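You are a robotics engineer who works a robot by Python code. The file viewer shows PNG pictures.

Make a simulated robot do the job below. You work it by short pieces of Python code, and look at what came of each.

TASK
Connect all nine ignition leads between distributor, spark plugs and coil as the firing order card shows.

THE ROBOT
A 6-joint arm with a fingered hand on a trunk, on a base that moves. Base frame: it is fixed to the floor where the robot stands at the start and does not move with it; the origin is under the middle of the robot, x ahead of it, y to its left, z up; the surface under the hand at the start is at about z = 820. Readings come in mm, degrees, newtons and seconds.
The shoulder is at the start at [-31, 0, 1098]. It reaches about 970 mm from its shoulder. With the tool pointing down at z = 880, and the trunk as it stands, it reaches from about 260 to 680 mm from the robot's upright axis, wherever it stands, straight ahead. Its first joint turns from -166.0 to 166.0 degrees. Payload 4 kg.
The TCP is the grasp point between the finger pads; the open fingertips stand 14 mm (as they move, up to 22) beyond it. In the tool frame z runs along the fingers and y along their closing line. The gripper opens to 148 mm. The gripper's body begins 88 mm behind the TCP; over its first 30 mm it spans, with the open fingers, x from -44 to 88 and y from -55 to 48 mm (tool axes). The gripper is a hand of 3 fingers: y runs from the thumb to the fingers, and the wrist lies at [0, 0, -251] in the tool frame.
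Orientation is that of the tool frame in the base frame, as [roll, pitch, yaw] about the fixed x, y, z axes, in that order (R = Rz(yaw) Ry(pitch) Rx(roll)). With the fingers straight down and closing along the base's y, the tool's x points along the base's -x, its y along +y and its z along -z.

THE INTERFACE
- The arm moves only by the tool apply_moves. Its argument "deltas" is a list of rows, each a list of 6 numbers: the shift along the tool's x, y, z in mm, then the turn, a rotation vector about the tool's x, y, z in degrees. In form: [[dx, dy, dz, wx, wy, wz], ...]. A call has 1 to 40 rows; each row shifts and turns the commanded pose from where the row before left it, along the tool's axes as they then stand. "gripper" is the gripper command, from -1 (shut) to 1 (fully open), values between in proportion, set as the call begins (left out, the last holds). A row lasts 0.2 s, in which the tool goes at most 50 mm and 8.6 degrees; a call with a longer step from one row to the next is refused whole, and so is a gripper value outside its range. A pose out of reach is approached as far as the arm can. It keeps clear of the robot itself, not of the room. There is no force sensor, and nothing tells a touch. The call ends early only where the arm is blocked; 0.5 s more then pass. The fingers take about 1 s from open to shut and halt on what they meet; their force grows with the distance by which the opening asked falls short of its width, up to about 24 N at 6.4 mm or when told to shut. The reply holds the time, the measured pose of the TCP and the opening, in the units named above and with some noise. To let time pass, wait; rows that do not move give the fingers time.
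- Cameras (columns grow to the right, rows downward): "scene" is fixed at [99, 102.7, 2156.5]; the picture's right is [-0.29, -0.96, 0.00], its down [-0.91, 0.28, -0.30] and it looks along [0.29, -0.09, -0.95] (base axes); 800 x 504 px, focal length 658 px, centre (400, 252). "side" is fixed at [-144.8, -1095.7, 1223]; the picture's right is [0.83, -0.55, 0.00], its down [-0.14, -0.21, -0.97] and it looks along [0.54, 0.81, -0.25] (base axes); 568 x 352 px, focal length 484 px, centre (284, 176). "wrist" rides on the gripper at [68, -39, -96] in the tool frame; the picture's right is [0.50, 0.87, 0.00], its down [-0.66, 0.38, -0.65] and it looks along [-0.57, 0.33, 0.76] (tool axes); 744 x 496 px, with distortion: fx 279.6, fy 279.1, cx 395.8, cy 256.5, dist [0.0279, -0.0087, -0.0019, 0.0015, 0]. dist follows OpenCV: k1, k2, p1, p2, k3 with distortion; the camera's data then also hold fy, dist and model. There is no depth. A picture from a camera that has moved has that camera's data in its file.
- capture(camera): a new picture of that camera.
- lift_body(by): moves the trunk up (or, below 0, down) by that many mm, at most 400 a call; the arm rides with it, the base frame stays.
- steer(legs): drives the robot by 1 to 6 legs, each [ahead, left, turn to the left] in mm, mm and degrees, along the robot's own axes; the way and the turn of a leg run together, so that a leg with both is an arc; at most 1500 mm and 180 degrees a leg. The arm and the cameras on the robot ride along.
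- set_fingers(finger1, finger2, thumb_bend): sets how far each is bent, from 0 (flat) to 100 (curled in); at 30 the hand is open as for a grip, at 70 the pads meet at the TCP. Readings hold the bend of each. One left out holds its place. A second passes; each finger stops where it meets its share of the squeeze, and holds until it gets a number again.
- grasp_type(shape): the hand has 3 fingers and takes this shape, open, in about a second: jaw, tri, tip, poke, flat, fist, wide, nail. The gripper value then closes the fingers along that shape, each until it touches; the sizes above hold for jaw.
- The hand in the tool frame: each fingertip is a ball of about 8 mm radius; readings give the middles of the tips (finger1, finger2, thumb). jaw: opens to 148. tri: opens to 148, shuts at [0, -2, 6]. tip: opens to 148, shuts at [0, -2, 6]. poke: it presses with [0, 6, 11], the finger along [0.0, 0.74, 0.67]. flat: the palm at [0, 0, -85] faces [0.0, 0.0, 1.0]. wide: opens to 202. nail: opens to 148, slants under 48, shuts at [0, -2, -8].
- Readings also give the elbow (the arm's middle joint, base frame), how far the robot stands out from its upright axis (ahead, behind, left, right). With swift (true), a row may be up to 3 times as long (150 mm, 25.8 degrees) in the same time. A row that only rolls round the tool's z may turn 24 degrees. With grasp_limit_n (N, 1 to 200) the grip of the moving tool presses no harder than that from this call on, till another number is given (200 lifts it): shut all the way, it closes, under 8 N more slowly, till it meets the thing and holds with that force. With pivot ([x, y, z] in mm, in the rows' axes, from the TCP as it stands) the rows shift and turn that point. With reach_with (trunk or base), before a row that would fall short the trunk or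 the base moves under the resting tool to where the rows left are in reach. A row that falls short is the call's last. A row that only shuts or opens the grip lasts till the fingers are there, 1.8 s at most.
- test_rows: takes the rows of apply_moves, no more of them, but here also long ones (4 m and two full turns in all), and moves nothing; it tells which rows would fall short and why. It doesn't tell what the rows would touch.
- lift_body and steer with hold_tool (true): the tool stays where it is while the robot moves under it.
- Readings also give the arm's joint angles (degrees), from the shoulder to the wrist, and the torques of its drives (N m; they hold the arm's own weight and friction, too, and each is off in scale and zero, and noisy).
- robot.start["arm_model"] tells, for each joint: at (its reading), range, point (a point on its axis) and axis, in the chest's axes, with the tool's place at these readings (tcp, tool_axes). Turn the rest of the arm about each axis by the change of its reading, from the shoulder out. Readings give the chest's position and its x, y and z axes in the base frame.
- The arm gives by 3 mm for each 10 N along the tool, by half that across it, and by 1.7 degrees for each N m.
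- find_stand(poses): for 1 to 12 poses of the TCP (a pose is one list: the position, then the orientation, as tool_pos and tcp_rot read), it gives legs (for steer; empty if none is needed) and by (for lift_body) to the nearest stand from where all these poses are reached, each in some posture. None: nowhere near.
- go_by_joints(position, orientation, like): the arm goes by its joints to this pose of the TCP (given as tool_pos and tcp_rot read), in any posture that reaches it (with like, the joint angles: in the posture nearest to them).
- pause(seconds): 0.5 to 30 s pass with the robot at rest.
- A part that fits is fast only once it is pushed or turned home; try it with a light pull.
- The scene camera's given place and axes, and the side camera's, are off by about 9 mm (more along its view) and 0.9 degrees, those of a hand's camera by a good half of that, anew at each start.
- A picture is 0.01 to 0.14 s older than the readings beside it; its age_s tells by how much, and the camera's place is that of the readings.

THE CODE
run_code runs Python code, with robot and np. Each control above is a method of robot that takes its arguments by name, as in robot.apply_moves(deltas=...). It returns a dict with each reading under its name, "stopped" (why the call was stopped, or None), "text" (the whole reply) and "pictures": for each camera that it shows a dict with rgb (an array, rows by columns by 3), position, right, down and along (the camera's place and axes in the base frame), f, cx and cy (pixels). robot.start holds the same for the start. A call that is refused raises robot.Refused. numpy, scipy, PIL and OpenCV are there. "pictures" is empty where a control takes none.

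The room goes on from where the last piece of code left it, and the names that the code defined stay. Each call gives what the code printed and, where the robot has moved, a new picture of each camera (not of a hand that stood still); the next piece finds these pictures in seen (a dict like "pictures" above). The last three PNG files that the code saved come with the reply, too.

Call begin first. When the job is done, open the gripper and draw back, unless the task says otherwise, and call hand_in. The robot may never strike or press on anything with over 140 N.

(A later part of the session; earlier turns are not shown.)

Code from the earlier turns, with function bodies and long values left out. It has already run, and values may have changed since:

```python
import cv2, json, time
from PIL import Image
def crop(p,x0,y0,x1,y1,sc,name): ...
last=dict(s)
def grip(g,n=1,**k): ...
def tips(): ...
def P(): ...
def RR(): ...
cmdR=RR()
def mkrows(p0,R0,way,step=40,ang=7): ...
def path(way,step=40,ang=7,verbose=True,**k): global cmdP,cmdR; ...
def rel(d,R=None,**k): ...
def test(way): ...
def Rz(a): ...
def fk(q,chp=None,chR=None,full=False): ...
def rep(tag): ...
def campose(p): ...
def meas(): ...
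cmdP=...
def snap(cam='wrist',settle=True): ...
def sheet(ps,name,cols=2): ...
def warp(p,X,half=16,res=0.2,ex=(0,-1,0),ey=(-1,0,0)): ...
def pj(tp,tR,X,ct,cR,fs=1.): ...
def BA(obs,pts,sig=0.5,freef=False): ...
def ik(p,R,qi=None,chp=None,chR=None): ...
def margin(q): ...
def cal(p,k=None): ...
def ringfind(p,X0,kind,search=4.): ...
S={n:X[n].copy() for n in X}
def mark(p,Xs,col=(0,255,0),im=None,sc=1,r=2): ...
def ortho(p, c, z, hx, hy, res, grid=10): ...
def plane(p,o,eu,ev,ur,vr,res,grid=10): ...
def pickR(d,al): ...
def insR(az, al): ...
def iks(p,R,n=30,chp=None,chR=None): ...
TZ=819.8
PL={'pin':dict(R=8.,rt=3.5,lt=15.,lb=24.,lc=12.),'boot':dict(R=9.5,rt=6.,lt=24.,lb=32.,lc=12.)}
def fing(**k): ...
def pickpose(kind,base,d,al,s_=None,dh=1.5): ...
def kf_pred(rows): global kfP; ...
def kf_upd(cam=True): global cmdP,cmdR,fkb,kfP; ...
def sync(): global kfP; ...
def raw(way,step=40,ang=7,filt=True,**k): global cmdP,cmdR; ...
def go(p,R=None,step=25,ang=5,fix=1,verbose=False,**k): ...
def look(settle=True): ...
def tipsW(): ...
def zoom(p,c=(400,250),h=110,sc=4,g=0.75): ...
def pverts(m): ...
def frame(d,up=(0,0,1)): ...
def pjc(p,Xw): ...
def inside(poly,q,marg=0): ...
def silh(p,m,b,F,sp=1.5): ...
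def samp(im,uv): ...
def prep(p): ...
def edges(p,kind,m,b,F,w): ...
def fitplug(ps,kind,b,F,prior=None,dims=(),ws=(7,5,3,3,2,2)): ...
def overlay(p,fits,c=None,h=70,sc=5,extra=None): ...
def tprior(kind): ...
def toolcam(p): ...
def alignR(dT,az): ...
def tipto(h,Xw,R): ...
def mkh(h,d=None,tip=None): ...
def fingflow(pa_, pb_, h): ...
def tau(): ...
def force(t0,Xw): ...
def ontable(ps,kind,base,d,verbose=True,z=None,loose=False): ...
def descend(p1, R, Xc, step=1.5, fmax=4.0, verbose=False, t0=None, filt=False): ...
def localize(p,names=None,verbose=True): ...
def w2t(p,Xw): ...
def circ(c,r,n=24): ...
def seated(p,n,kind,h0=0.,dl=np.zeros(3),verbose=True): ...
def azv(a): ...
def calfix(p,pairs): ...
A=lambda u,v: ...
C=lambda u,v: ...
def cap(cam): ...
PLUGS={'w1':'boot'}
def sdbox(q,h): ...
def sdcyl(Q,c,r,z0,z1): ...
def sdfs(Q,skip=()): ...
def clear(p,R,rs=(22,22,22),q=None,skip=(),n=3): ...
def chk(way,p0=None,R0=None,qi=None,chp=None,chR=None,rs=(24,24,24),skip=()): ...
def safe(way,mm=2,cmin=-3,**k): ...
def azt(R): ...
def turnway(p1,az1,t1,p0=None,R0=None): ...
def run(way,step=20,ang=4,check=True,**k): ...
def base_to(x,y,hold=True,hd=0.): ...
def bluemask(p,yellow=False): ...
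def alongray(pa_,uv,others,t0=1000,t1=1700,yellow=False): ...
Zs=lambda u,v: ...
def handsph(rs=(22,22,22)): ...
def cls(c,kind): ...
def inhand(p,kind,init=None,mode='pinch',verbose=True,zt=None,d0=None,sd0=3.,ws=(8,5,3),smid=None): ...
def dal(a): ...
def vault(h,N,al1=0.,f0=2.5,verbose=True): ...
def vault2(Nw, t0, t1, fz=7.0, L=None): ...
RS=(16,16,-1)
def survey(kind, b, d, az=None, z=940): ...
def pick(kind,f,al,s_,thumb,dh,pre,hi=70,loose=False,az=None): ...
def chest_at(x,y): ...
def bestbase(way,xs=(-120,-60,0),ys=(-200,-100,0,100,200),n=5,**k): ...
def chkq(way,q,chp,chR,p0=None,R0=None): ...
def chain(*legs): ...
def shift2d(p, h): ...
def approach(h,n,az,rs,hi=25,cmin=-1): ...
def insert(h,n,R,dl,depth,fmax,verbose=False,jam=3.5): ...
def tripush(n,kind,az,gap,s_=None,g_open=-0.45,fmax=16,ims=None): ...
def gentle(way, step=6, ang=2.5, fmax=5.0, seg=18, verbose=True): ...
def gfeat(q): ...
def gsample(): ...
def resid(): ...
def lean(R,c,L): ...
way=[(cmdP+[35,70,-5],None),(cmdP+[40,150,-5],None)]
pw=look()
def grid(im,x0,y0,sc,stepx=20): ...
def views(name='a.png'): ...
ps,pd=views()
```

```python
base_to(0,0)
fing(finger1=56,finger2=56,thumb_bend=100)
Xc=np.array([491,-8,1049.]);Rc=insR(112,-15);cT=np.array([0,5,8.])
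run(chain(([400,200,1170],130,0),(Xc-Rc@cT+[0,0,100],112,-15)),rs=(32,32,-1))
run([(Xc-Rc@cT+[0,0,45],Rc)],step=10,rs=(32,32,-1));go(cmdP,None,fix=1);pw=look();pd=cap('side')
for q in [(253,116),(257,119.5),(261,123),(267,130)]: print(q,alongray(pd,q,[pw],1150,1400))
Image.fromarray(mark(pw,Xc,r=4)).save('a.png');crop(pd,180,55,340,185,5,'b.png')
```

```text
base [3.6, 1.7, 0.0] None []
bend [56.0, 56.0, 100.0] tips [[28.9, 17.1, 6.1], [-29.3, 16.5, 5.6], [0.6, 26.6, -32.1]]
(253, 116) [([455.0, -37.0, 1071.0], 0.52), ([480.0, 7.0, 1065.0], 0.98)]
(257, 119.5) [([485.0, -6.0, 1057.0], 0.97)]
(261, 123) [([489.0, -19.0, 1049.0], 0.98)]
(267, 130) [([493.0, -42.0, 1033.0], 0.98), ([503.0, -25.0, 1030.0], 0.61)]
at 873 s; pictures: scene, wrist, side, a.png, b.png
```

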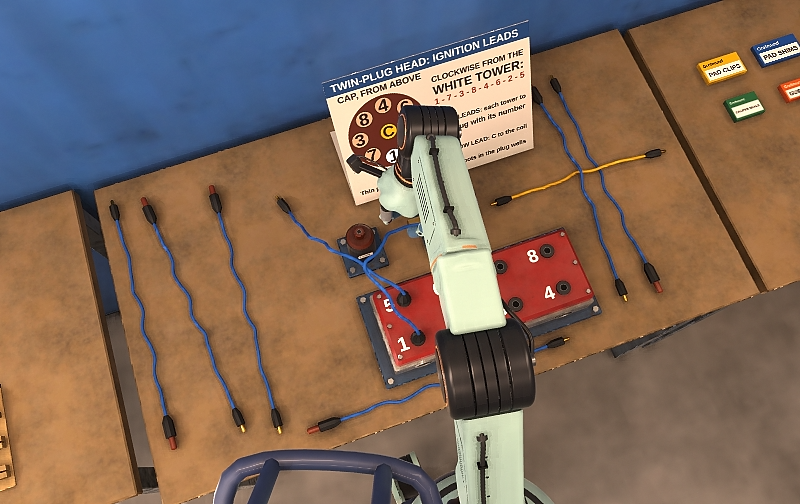

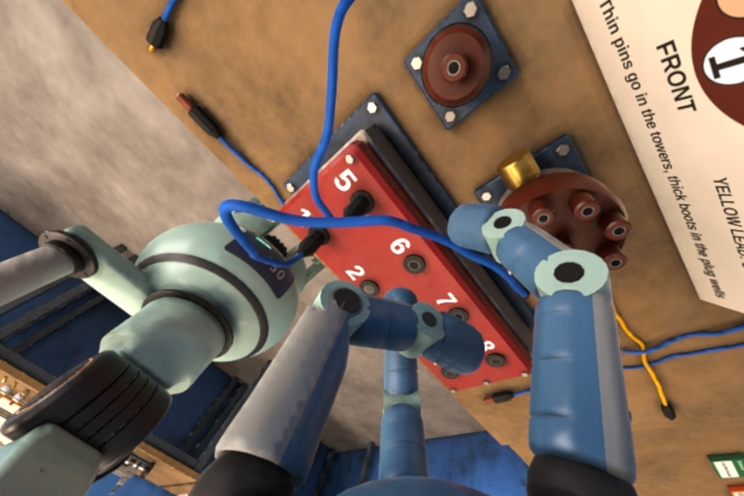

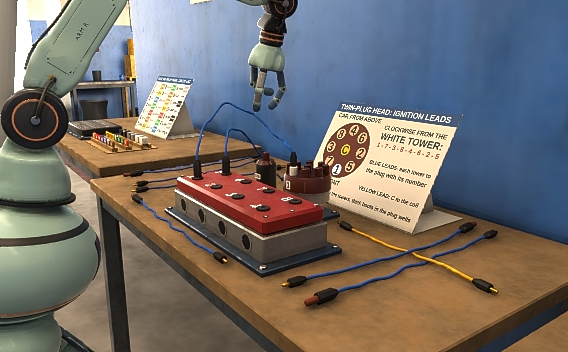

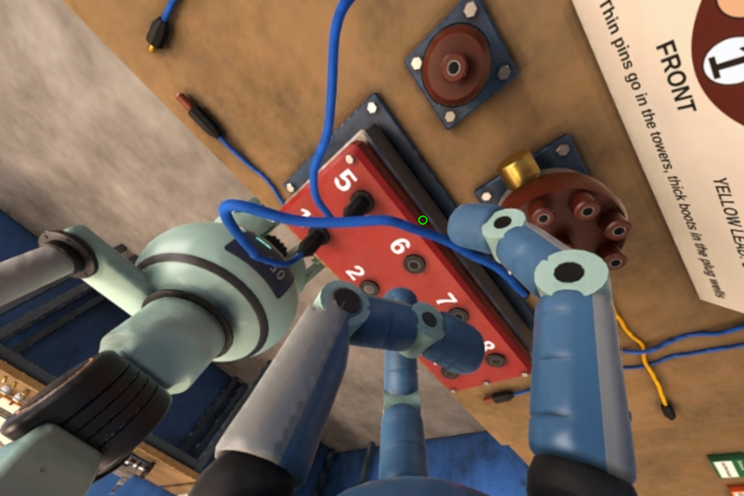

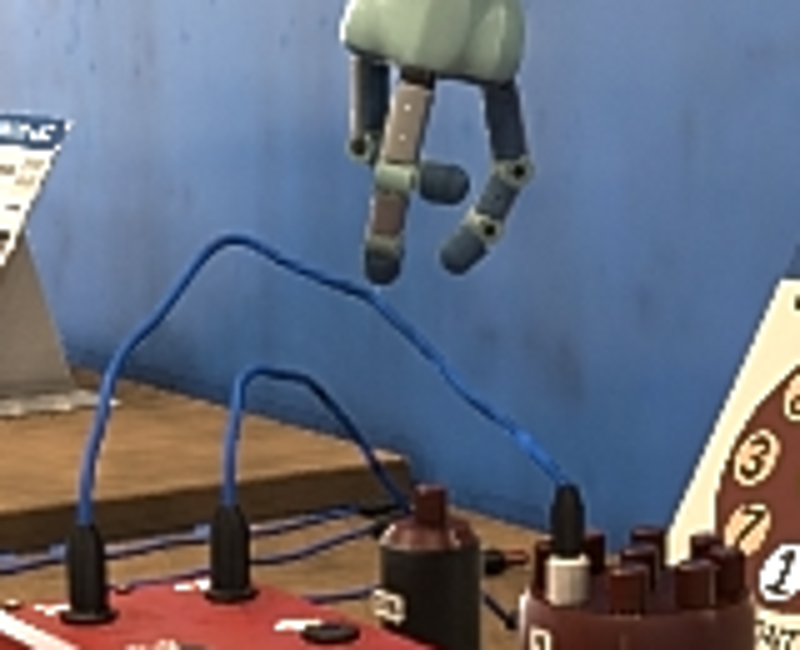

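```python
Xc=np.array([487,-12,1053.]);Rc=insR(108,-18);cT=np.array([0,4.5,7.])
go(Xc-Rc@cT,Rc,step=6,fix=1);fing(finger1=72,finger2=72);p=look();ims=[zoom(p,(400,250),80,3)]
R2=insR(112,0)
way=[(np.array([478,-45,1010.])-R2@cT,R2),(np.array([468,-50,925.])-R2@cT,R2)]
print(safe(way,rs=(10,10,-1)));print(gentle(way,fmax=3,seg=15))
p=look();ims.append(zoom(p,(400,250),80,3));sheet(ims,'b.png');views()
```

```text
bend [69.0, 69.0, 100.0] tips [[9.3, 4.0, 6.4], [-10.1, 3.6, 6.1], [0.1, 28.1, -37.8]]
{'q': [5.0, 22.0, 0.0, 104.0, 1.0, 45.0, 62.0], 'margin': 43.1, 'err': 0.0, 'jump': 6.3, 'clear': [(15.1, 'head', 'finger'), (35.2, 'cap', 'finger'), (40.8, 'towers', 'finger')]}
felt [1.3, 1.3, 1.3, 1.1, 1.2, 1.8, 2.1, 1.7, 0.9, 0.7]
True
at 888 s; pictures: scene, wrist, side, b.png, a.png
```

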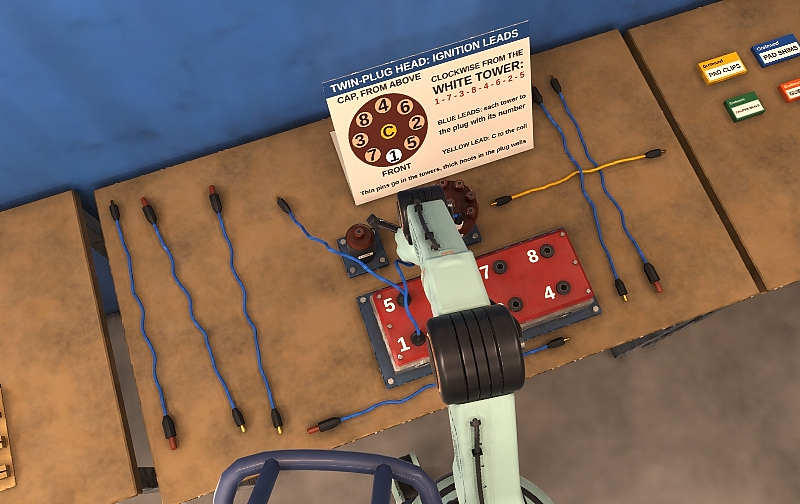

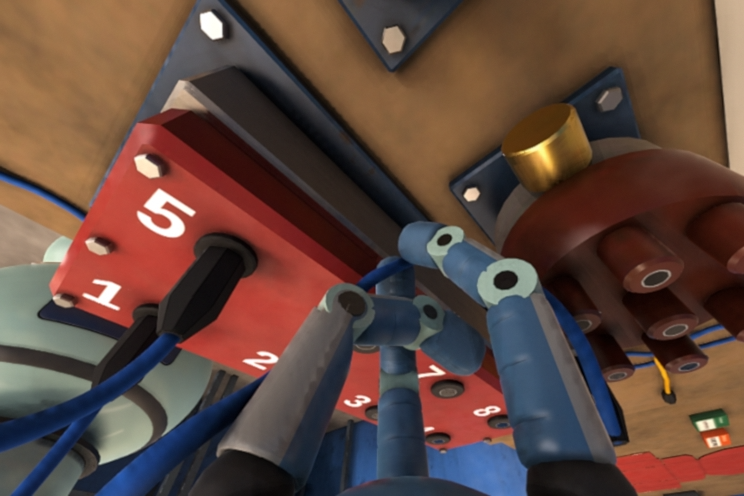

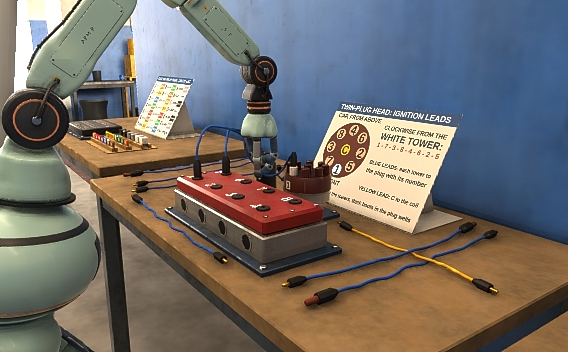

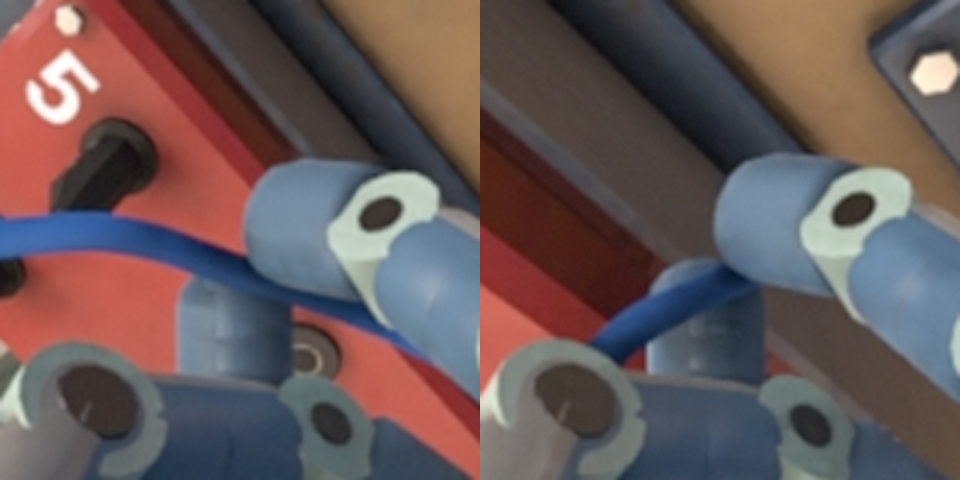

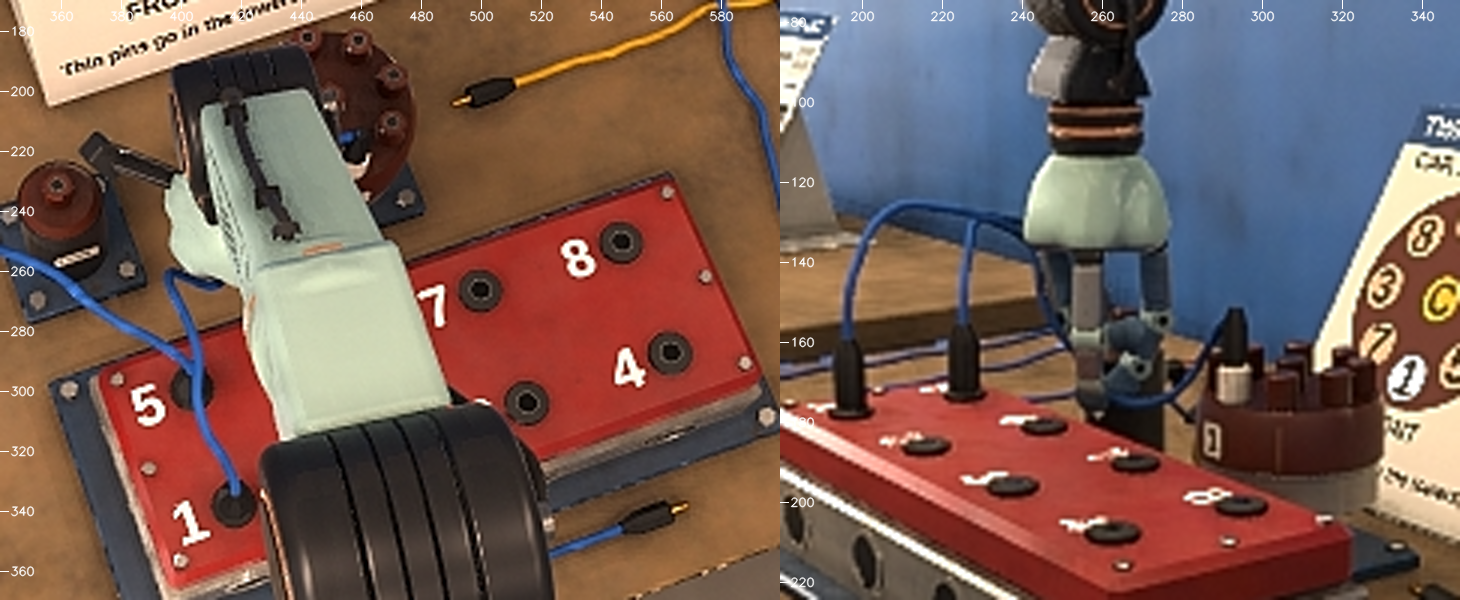

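```python
import inspect,time
print(cmdP,azt(cmdR))
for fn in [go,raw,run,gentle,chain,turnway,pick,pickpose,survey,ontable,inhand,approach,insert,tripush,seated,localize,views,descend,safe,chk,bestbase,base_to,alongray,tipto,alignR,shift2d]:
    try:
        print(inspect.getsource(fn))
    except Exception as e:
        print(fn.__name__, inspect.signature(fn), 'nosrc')
views()
```

```text
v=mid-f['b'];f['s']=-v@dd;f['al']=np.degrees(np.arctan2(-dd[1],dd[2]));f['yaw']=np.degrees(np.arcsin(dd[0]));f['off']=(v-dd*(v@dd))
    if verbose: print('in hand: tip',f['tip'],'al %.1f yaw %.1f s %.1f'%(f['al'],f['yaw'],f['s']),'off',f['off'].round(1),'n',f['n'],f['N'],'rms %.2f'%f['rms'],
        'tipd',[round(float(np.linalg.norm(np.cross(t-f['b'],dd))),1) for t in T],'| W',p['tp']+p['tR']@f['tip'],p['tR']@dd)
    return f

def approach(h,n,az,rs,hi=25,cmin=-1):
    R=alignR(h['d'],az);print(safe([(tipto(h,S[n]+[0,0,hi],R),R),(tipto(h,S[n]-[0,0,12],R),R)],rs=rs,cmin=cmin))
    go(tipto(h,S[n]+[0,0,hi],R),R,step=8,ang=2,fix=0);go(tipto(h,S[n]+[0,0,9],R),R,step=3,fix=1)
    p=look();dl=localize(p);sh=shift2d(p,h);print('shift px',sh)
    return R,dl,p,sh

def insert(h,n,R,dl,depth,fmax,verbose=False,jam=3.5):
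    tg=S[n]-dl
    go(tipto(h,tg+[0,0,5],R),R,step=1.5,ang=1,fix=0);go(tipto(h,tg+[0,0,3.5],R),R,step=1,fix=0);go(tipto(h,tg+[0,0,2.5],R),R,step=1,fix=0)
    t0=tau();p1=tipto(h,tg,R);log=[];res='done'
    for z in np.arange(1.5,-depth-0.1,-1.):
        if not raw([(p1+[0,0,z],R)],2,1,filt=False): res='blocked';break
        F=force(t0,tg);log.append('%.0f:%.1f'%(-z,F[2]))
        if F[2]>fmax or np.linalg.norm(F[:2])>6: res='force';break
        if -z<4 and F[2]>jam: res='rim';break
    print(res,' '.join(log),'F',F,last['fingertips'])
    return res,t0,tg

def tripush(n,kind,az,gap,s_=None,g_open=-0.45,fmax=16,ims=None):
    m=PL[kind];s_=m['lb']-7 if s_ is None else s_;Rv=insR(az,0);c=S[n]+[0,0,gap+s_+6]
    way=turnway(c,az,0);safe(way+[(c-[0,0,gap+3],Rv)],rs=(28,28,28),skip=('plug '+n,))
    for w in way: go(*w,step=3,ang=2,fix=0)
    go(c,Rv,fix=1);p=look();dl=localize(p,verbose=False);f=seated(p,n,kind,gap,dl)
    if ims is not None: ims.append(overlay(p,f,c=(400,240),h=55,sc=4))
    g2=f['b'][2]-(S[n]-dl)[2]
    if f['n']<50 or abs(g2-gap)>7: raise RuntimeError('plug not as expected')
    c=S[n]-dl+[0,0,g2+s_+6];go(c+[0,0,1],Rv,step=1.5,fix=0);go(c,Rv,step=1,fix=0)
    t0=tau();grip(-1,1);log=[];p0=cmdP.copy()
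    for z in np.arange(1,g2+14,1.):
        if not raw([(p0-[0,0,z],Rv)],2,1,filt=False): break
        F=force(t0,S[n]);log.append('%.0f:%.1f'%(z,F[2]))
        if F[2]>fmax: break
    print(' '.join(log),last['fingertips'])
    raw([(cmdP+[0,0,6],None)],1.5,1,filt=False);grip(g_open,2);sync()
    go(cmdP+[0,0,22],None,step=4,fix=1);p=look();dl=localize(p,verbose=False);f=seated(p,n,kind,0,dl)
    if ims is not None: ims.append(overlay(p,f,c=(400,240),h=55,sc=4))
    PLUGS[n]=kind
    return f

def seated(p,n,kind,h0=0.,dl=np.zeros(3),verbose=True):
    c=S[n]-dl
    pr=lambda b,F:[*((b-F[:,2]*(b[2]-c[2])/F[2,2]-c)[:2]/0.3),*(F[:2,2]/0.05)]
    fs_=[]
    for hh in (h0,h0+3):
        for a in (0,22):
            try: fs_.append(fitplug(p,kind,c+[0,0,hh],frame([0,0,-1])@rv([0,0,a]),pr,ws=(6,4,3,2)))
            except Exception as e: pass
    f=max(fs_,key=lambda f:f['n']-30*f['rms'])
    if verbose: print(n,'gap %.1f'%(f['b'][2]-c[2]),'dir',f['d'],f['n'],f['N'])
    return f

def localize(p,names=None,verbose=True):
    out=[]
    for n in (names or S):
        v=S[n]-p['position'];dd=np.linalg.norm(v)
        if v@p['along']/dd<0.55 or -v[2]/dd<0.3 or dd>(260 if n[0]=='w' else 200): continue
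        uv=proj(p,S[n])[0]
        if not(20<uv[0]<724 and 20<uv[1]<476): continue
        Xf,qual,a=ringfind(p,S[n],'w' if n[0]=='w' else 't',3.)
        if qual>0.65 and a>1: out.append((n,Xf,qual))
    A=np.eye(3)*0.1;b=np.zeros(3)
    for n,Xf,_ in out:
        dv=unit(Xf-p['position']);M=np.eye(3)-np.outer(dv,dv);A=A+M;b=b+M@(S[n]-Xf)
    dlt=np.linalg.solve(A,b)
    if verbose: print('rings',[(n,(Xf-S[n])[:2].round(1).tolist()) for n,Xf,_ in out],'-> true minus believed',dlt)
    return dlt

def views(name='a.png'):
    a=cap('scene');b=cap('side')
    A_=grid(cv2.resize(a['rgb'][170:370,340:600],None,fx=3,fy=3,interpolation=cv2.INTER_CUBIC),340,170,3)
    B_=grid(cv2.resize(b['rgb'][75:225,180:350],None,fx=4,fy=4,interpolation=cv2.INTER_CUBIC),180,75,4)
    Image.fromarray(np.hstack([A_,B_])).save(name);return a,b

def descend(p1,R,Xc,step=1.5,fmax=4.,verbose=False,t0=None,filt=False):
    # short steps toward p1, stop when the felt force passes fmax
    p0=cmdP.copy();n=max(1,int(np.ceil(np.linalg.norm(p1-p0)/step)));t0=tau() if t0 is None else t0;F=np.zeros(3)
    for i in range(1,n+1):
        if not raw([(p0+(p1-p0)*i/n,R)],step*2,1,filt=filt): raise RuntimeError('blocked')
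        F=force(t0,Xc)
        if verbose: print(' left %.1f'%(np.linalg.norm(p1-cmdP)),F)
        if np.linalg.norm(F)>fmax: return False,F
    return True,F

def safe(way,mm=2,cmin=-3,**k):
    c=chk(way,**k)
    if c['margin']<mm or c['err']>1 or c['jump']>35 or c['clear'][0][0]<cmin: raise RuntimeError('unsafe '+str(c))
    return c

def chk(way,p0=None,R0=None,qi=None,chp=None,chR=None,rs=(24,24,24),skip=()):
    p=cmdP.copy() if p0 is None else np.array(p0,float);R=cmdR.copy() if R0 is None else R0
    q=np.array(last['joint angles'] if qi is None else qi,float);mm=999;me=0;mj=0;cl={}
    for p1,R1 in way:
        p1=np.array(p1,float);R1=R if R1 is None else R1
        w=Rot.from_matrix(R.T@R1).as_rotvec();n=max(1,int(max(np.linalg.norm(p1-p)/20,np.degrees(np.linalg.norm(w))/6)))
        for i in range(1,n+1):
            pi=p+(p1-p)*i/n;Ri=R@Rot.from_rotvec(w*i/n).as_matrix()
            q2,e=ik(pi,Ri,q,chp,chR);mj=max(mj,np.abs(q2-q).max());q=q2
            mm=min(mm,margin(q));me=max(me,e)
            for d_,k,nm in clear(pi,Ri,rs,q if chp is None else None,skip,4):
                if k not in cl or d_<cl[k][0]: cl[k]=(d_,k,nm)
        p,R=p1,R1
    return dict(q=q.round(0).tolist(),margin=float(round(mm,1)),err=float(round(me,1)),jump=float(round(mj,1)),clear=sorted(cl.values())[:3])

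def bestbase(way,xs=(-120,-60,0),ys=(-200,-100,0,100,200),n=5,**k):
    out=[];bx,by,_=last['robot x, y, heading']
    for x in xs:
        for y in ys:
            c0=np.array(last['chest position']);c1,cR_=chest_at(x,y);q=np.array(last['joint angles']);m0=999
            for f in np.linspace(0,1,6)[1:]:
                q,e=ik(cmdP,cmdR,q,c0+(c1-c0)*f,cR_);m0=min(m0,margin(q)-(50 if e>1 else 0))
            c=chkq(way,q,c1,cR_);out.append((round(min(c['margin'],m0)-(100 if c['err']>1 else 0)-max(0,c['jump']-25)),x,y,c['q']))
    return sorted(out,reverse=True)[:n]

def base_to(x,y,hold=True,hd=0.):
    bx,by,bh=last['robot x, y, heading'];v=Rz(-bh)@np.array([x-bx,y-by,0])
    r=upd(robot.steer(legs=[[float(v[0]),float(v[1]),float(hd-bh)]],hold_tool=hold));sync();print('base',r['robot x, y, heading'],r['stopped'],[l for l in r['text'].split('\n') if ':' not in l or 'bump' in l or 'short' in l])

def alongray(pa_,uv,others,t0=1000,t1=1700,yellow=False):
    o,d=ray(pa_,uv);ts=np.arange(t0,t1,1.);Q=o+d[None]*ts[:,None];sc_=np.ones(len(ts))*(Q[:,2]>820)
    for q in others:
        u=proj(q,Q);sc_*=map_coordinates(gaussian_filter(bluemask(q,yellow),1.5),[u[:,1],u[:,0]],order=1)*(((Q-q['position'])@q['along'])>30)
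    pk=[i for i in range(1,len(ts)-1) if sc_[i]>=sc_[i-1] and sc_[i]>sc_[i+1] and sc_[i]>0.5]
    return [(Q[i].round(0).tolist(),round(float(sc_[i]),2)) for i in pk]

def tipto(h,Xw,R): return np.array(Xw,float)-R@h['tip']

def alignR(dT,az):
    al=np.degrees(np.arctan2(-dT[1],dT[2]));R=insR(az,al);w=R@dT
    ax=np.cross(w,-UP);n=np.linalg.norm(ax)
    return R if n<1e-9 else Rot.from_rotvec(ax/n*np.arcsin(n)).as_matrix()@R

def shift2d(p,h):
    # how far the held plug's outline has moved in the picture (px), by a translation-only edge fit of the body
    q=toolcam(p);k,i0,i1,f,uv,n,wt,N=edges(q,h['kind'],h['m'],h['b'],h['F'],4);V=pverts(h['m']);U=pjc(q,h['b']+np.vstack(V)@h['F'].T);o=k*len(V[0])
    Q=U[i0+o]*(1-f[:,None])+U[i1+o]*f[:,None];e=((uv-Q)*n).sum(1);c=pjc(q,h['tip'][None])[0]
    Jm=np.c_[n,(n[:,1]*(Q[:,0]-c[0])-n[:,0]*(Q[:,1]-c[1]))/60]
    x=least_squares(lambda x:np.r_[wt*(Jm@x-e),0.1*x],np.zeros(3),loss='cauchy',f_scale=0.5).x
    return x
at 888 s; pictures: a.png
```

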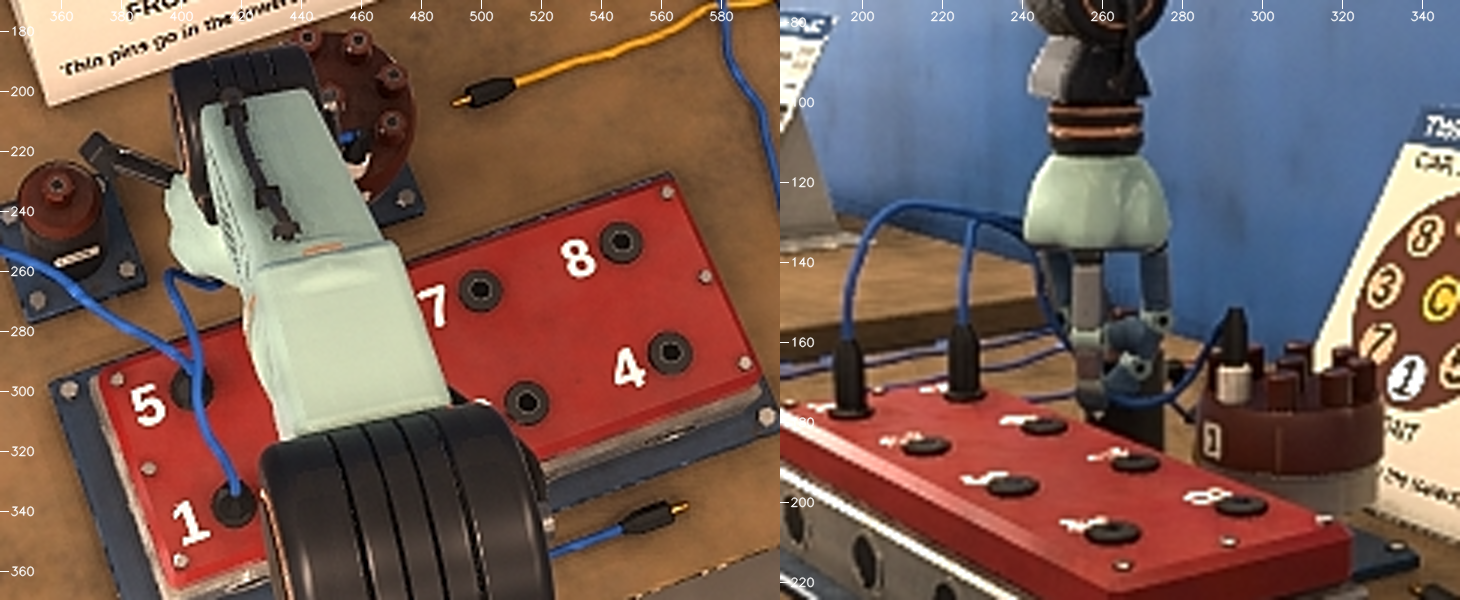

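```python
print(cmdP,azt(cmdR))
```

```text
[466.29 -46.31 931.48] (np.float64(111.97636945200122), np.float64(0.12199306858973943))
at 888 s; pictures: none, as the robot has not moved
```

```python
print(chk([(cmdP+[0,0,-22],None)],rs=(14,14,-1)))
ok=gentle([(cmdP+[2,0,-20],None)],fmax=5,seg=8)
fing(finger1=57,finger2=57)
p0_=look()
ok=gentle([(cmdP+[0,0,60],None)],fmax=5,seg=15)
p1_=look()
Image.fromarray(np.hstack([p0_['rgb'],p1_['rgb']])).save('b.png');views()
```

```text
{'q': [5.0, 24.0, 0.0, 105.0, 1.0, 42.0, 62.0], 'margin': 42.3, 'err': 0.0, 'jump': 2.9, 'clear': [(1.8, 'head', 'finger'), (25.4, 'cap', 'finger'), (35.6, 'towers', 'finger')]}
felt [0.4, 0.4, 0.4]
bend [56.0, 56.0, 100.0] tips [[29.0, 16.1, 5.3], [-29.0, 18.4, 6.3], [0.3, 28.1, -38.9]]
felt [0.5, 0.7, 0.8, 0.2]
at 897 s; pictures: scene, wrist, side, b.png, a.png
```

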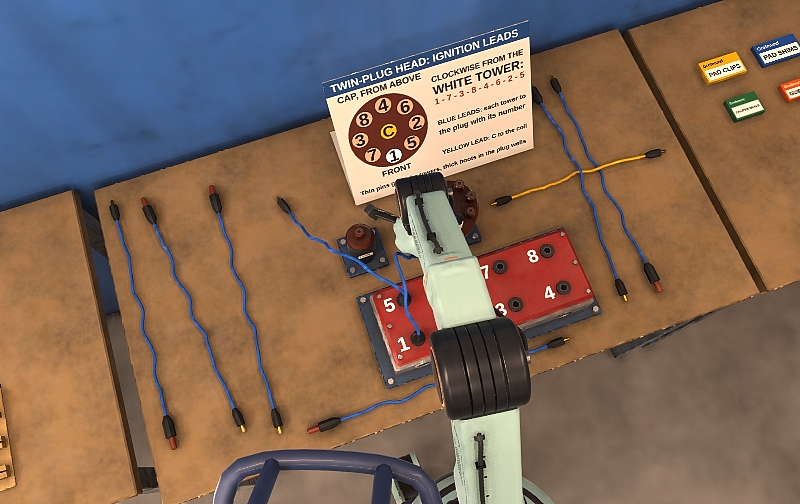

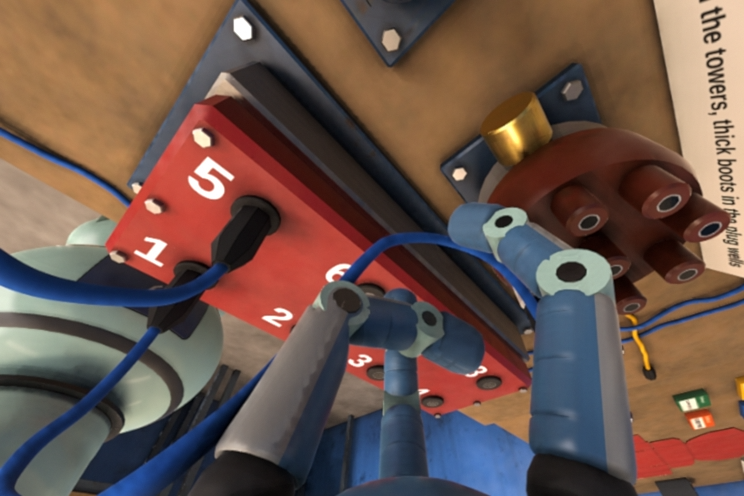

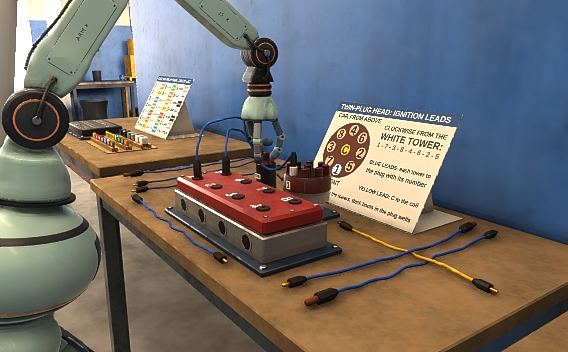

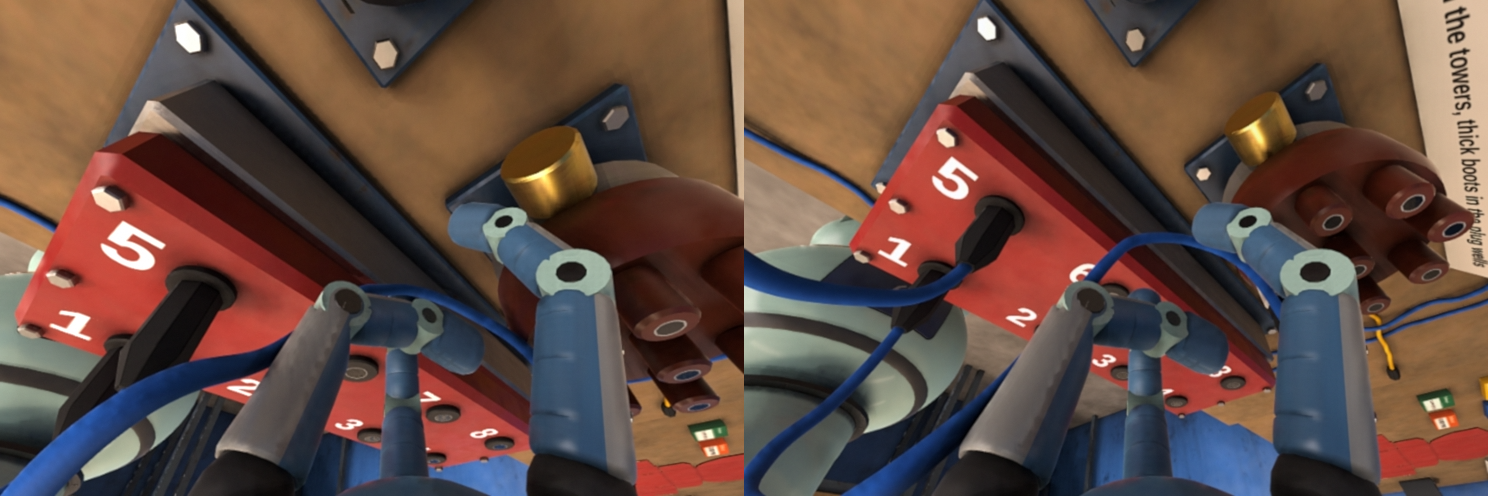

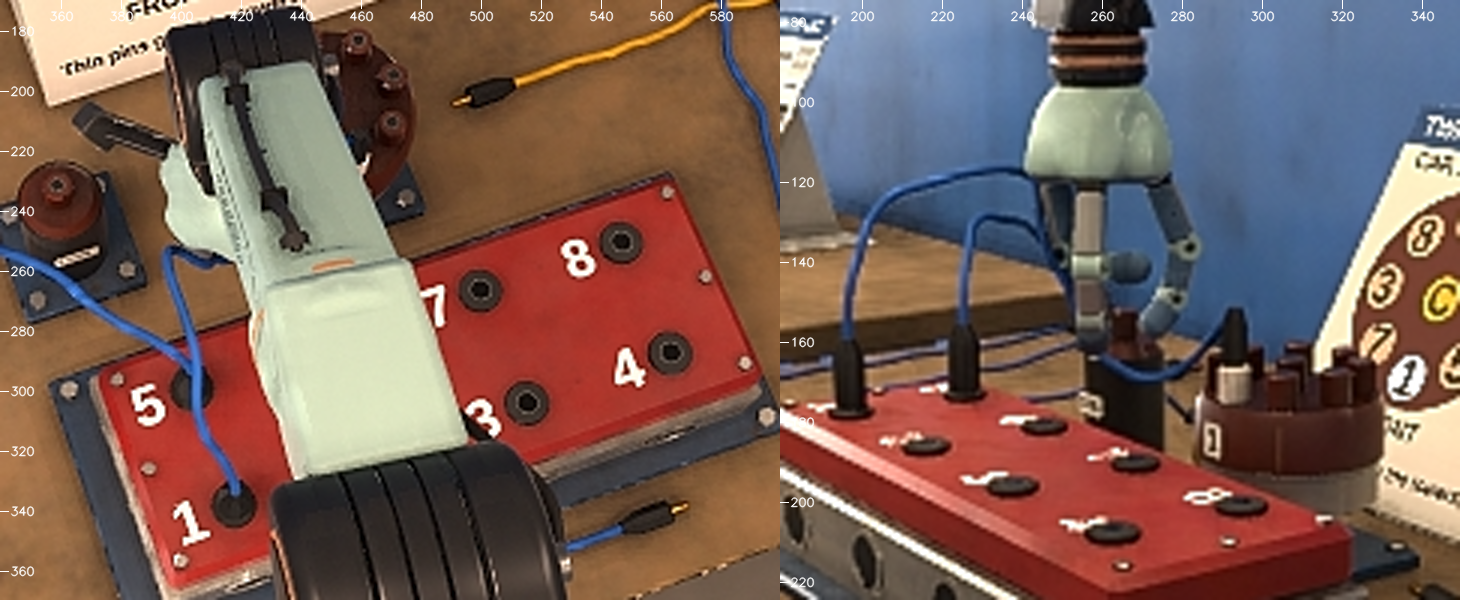

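```python
ok=gentle([(cmdP+[12,-15,40],None),(cmdP+[25,-35,110],None)],fmax=4,seg=15)
print(ok,cmdP);a,b=views()
```

```text
felt [0.4, 0.5, 0.4, 0.4, 0.2, 0.1, 0.4, 0.4]
True [ 493.82  -80.85 1081.38]
at 906 s; pictures: scene, wrist, side, a.png
```

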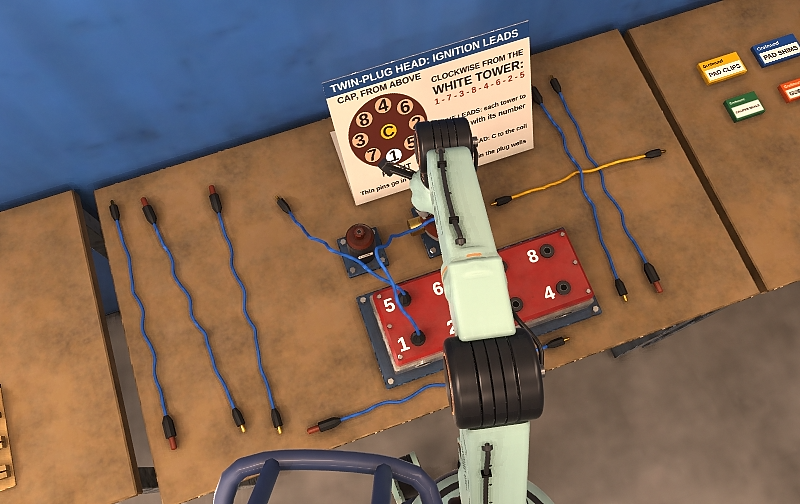

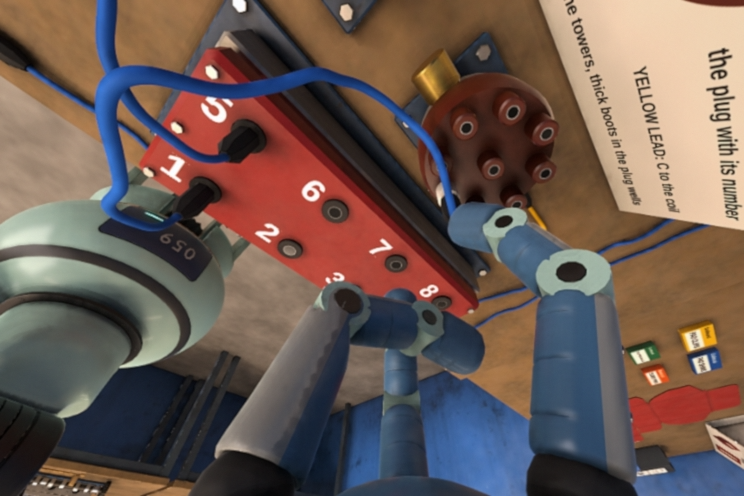

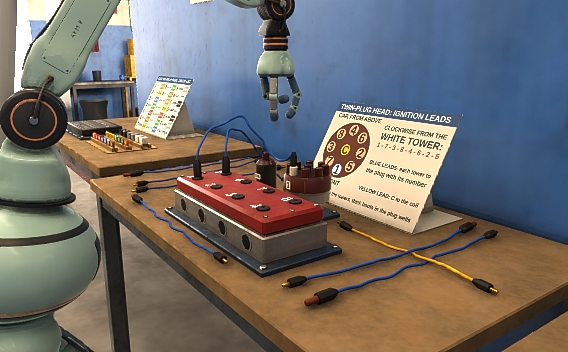

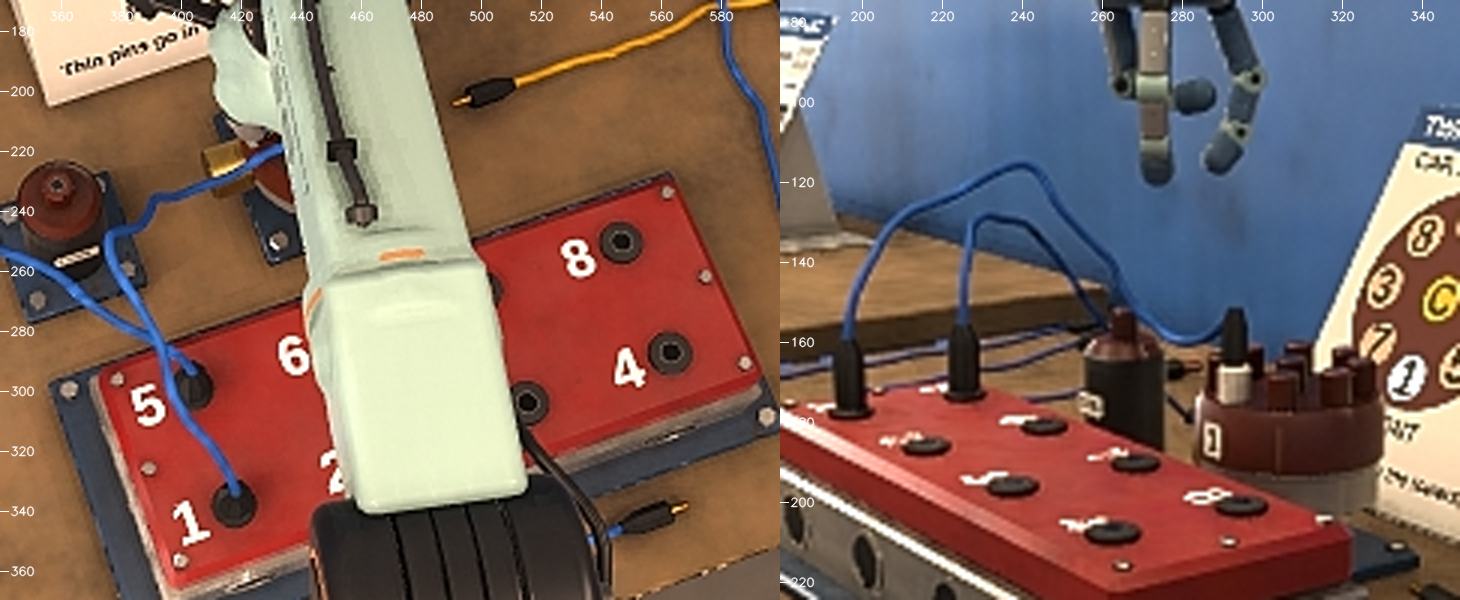

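```python
a=cap('scene')
Image.fromarray(ortho(a,(700,180),828,70,70,0.25,10)).save('b.png')
def hnom(kind,al,s_=None):
    m=PL[kind];s_=(18.5 if kind=='pin' else 22) if s_ is None else s_;d=dal(al);r=(m['R']+8)/0.866
    mid=np.array([0,0.5*r,6]);return dict(d=d,tip=mid+d*(s_+m['lt']),kind=kind)
h=hnom('pin',48)
for az in (-20,-10,0,10,20,30,45,60,75,90):
    R=alignR(h['d'],az);p=tipto(h,S['T5']-[0,0,14],R)
    print(az,clear(p,R,RS,None,skip=('towers',)),clear(p,R,(22,22,-1),None,n=2))
```

```text
-20 [(10.1, 'plug T1', 'finger'), (29.5, 'cap', 'finger'), (84.0, 'card', 'palm')] [(6.6, 'plug T1', 'finger'), (14.5, 'towers', 'finger')]
-10 [(7.7, 'plug T1', 'finger'), (29.5, 'cap', 'finger'), (76.4, 'card', 'palm')] [(3.6, 'plug T1', 'finger'), (12.3, 'towers', 'finger')]
0 [(4.5, 'plug T1', 'finger'), (29.5, 'cap', 'finger'), (73.1, 'card', 'palm')] [(0.6, 'plug T1', 'finger'), (11.8, 'towers', 'finger')]
10 [(1.0, 'plug T1', 'finger'), (29.5, 'cap', 'finger'), (71.0, 'card', 'cam')] [(-2.8, 'plug T1', 'finger'), (11.8, 'towers', 'finger')]
20 [(-2.0, 'plug T1', 'finger'), (29.5, 'cap', 'finger'), (63.2, 'card', 'cam')] [(-5.7, 'plug T1', 'finger'), (12.8, 'towers', 'finger')]
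30 [(-6.9, 'plug T1', 'finger'), (29.5, 'cap', 'finger'), (59.2, 'card', 'cam')] [(-10.3, 'plug T1', 'finger'), (13.0, 'towers', 'finger')]
45 [(-12.1, 'plug T1', 'finger'), (29.5, 'cap', 'finger'), (60.2, 'card', 'cam')] [(-9.9, 'plug T1', 'finger'), (12.2, 'towers', 'finger')]
60 [(-6.0, 'plug T1', 'finger'), (29.5, 'cap', 'finger'), (69.8, 'card', 'cam')] [(-2.6, 'plug T1', 'finger'), (13.2, 'towers', 'finger')]
75 [(2.8, 'plug T1', 'finger'), (29.5, 'cap', 'finger'), (77.4, 'head', 'finger')] [(6.2, 'plug T1', 'finger'), (12.8, 'towers', 'finger')]
90 [(0.1, 'plug T1', 'finger'), (29.5, 'cap', 'finger'), (76.8, 'head', 'finger')] [(0.1, 'plug T1', 'finger'), (11.8, 'towers', 'finger')]
at 906 s; pictures: b.png
```

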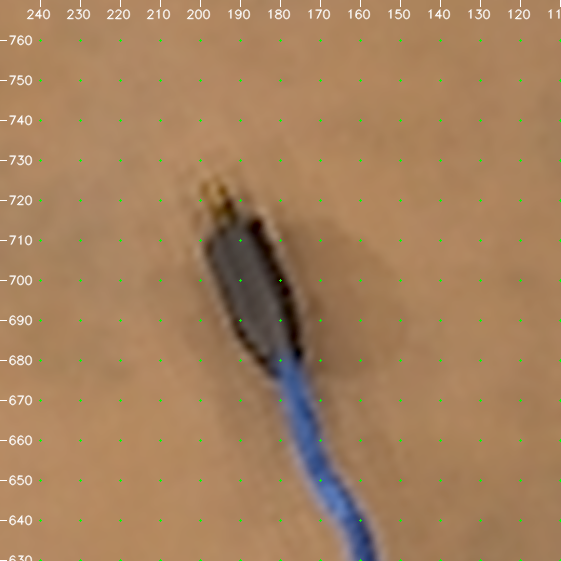

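```python
print(last['chest position'],last['joint angles'])
def reach(p,R,x,y):
    c,cR=chest_at(x,y);best=None
    az,t=azt(R)
    for q0 in ([0,24,0,105,0,42,62],[0,40,0,60,0,80,150],[0,40,0,60,0,80,-150],[0,40,0,60,0,80,-60],[0,50,0,90,0,0,150],[0,50,0,90,0,0,-150],[0,50,0,90,0,10,0]):
        q,e=ik(p,R,np.array(q0,float),c,cR)
        if e<1 and (best is None or margin(q)>best[0]): best=(round(float(margin(q))),q.round(0).tolist())
    return best
for az in (-20,-10,75,80):
  for al in (35,48):
    h=hnom('pin',al);R=alignR(h['d'],az);p=tipto(h,S['T5']-[0,0,14],R)
    print(az,al,clear(p,R,(22,22,-1),None,n=1),[(y,reach(p,R,0,y)) for y in (-100,0,100)])
```

```text
[-59.4, 0.3, 1100.9] [9.4, 16.2, 0.0, 86.3, 1.5, 68.8, 58.0]
-20 35 [(6.4, 'plug T1', 'finger')] [(-100, (0, [10.0, 60.0, 0.0, 32.0, 8.0, 115.0, -170.0])), (0, None), (100, None)]
-20 48 [(6.6, 'plug T1', 'finger')] [(-100, None), (0, None), (100, None)]
-10 35 [(3.0, 'plug T1', 'finger')] [(-100, (-6, [8.0, 61.0, 0.0, 29.0, 2.0, 117.0, -178.0])), (0, None), (100, None)]
-10 48 [(3.6, 'plug T1', 'finger')] [(-100, None), (0, None), (100, None)]
75 35 [(7.5, 'plug T1', 'finger')] [(-100, (40, [-8.0, 35.0, 0.0, 79.0, -34.0, 75.0, 128.0])), (0, (46, [2.0, 35.0, 0.0, 81.0, -36.0, 69.0, 120.0])), (100, (50, [12.0, 37.0, 0.0, 77.0, -37.0, 65.0, 112.0]))]
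75 48 [(6.2, 'plug T1', 'finger')] [(-100, (31, [-12.0, 41.0, 0.0, 75.0, -44.0, 84.0, 133.0])), (0, (38, [-2.0, 40.0, 0.0, 79.0, -47.0, 77.0, 128.0])), (100, (44, [8.0, 40.0, 0.0, 77.0, -50.0, 71.0, 122.0]))]
80 35 [(5.1, 'plug T1', 'finger')] [(-100, (44, [-8.0, 34.0, 0.0, 83.0, -36.0, 71.0, 125.0])), (0, (50, [2.0, 33.0, 0.0, 84.0, -38.0, 65.0, 118.0])), (100, (54, [12.0, 35.0, 0.0, 81.0, -39.0, 61.0, 109.0]))]
80 48 [(5.1, 'plug T1', 'finger')] [(-100, (35, [-12.0, 39.0, 0.0, 80.0, -46.0, 80.0, 132.0])), (0, (43, [-2.0, 37.0, 0.0, 83.0, -50.0, 72.0, 128.0])), (100, (49, [7.0, 38.0, 0.0, 82.0, -53.0, 66.0, 122.0]))]
at 906 s; pictures: none, as the robot has not moved
```

```python
P0=dict(PLUGS)
def scan(n,plugged,al=45,azs=range(30,335,10),ro=19):
    PLUGS.clear();PLUGS.update(P0);PLUGS.update({k:'pin' for k in plugged});h=hnom('pin',al);out=[]
    for az in azs:
        R=alignR(h['d'],az);p=tipto(h,S[n]-[0,0,14],R);c=min(clear(p,R,(ro,ro,-1),None,n=1)[0][0],clear(p,R,RS,None,n=1)[0][0])
        if c>0:
            rr=[reach(p,R,0,y) for y in (-150,0,150)];m=max([r[0] if r else -99 for r in rr])
            if m>3: out.append('%d:%.0f/%d'%(az,c,m))
    PLUGS.clear();PLUGS.update(P0);print(n,plugged,al,' '.join(out))
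scan('T5',[])
scan('TC',['T5']);scan('TC',['T5','T7'])
scan('T7',['T5','TC'])
scan('T6',['T5','TC','T7']);scan('T6',['T5','TC','T7','T4'])
scan('T2',['T5','TC','T7','T6'])
scan('T4',['T5','TC','T7']);scan('T4',['T5','TC','T7','T6','T2'])
scan('T8',['T5','TC','T7','T6','T2','T4']);scan('T8',['T5','TC','T7','T6','T2','T4','T3'])
scan('T3',['T5','TC','T7','T6','T2','T4','T8'])
```

```text
T5 [] 45 70:1/43 80:6/53 140:0/33 150:6/32 160:1/33 230:2/46 240:6/45 250:8/43 260:10/42 270:10/37 280:10/30 290:10/22 300:10/14 310:10/6
TC ['T5'] 45 50:10/12 60:10/27 70:10/38 80:6/48 90:1/58
TC ['T5', 'T7'] 45 90:1/58
T7 ['T5', 'TC'] 45 50:1/22 60:6/32 70:10/41 80:10/50 90:10/53 100:10/48 110:10/43 120:7/43 130:4/36 140:0/30 210:4/48 220:3/50 290:1/27
T6 ['T5', 'TC', 'T7'] 45 90:2/56 100:8/66 110:4/59 230:1/53 240:6/52 250:8/50 260:10/41 270:10/32 280:10/23 290:10/11
T6 ['T5', 'TC', 'T7', 'T4'] 45 100:3/66 110:4/59 230:1/53 240:6/52 250:8/50 260:10/41 270:10/32 280:10/23 290:10/11
T2 ['T5', 'TC', 'T7', 'T6'] 45 50:0/12 190:3/52 200:4/59 270:0/34
T4 ['T5', 'TC', 'T7'] 45 60:9/7 70:10/30 80:6/42 90:1/53 140:5/45 220:6/54 230:2/55 280:3/24 290:8/12
T4 ['T5', 'TC', 'T7', 'T6', 'T2'] 45 60:9/7 70:10/30 80:6/42 90:1/53 140:0/45 280:3/24 290:4/12
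T8 ['T5', 'TC', 'T7', 'T6', 'T2', 'T4'] 45 60:6/18 70:8/32 80:10/43 90:10/53 100:10/62 110:9/55 120:8/52 130:3/49
T8 ['T5', 'TC', 'T7', 'T6', 'T2', 'T4', 'T3'] 45 120:4/52 130:3/49
T3 ['T5', 'TC', 'T7', 'T6', 'T2', 'T4', 'T8'] 45 90:0/55 160:1/31 170:6/32
at 906 s; pictures: none, as the robot has not moved
```

```python
f5=dict(b=np.array([713,192,TZ+8.1]),d=azv(20))
pp,Rp=pickpose('pin',f5['b'],f5['d'],48,18.5,2.2);print(pp,azt(Rp))
h=hnom('pin',48);R=alignR(h['d'],260);pi=tipto(h,S['T5']-[0,0,14],R)
way=chain(([520,-60,1170],112,0),([600,120,1170],20,0),(pp+[0,0,70],20,-42),(pp,Rp),([600,130,1100],20,-20),([440,20,1290],30,0),([440,10,1290],260,0),([500,-150,1150],260,30),(pi+[0,0,60],R),(pi,R))
print(bestbase(way,xs=(0,),ys=(0,60,120,180,240)))
```

```text
[698.33 186.66 840.78] (np.float64(20.0), np.float64(-42.00000000000001))
[(-5, 0, 120, [44.0, 64.0, 0.0, 34.0, 45.0, 105.0, -125.0]), (-8, 0, 60, [40.0, 53.0, 0.0, 56.0, 45.0, 94.0, -130.0]), (-43, 0, 0, [36.0, 46.0, 0.0, 69.0, 47.0, 87.0, -132.0]), (-103, 0, 240, [44.0, 48.0, 0.0, 18.0, 26.0, 117.0, -115.0]), (-111, 0, 180, [44.0, 60.0, 0.0, 3.0, 36.0, 123.0, -109.0])]
at 906 s; pictures: none, as the robot has not moved
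```

```python
way1=chain(([520,-60,1170],112,0),([600,120,1150],25,-10),(pp+[0,0,70],20,-42),(pp,Rp),([600,130,1100],20,-30))
print(bestbase(way1,xs=(0,),ys=(0,60,120,180,240)))
for y in (0,60,120,180):
    c,cR=chest_at(0,y)
    print(y,[ (z,t,min((reach(np.array([430,20,z]),insR(az,t),0,y) or [-99])[0] for az in (30,90,150,210,260))) for z in (1200,1250,1290) for t in (0,-20)])
```

```text
[(22, 0, 180, [11.0, 16.0, 0.0, 89.0, 25.0, 42.0, 134.0]), (17, 0, 240, [18.0, 18.0, 0.0, 86.0, 29.0, 46.0, 127.0]), (16, 0, 120, [4.0, 14.0, 0.0, 91.0, 20.0, 39.0, 144.0]), (6, 0, 60, [-3.0, 14.0, 0.0, 91.0, 13.0, 37.0, 155.0]), (-14, 0, 0, [-11.0, 15.0, 0.0, 90.0, 6.0, 37.0, 166.0])]
0 [(1200, 0, 19), (1200, -20, 10), (1250, 0, 19), (1250, -20, 1), (1290, 0, 16), (1290, -20, -7)]
60 [(1200, 0, 28), (1200, -20, 10), (1250, 0, 24), (1250, -20, 1), (1290, 0, 16), (1290, -20, -8)]
120 [(1200, 0, 31), (1200, -20, 8), (1250, 0, 23), (1250, -20, -2), (1290, 0, 16), (1290, -20, -11)]
180 [(1200, 0, 30), (1200, -20, 5), (1250, 0, 22), (1250, -20, -5), (1290, 0, 14), (1290, -20, -16)]
at 906 s; pictures: none, as the robot has not moved
```

```python
run(chain(([520,-40,1170],112,0)),rs=(35,35,-1))
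base_to(0,150)
run(chain(([620,150,1130],25,-10)),rs=(35,35,-1))
ims=pick('pin',f5,48,18.5,100,2.2,61.5,hi=70)
ok=gentle([(cmdP+[0,0,25],None)],step=4,seg=13)
p=look();h=inhand(p,'pin',d0=dal(48),sd0=6)
ims.append(overlay(h['q'],h,c=(400,250),h=70,sc=3));sheet(ims,'a.png',2)
```

```text
base [-1.5, 144.6, -0.4] None []
bend [61.0, 61.0, 100.0] tips [[21.1, 12.2, 6.6], [-20.6, 12.1, 5.9], [-0.6, 28.3, -37.6]]
on table [721.45 199.72 827.9 ] [ 0.48  0.88 -0.  ] roll 20 12 209 0.26
Traceback (most recent call last):
  File "code108", line 4, in <module>
    ims=pick('pin',f5,48,18.5,100,2.2,61.5,hi=70)
  File "code81", line 14, in pick
    sheet(ims,'a.png',1);raise RuntimeError('plug not where expected')
                         ^^^^^^^^^^^^^^^^^^^^^^^^^^^^^^^^^^^^^^^^^^^^^
RuntimeError: plug not where expected
at 925 s; pictures: scene, wrist, side, a.png
```

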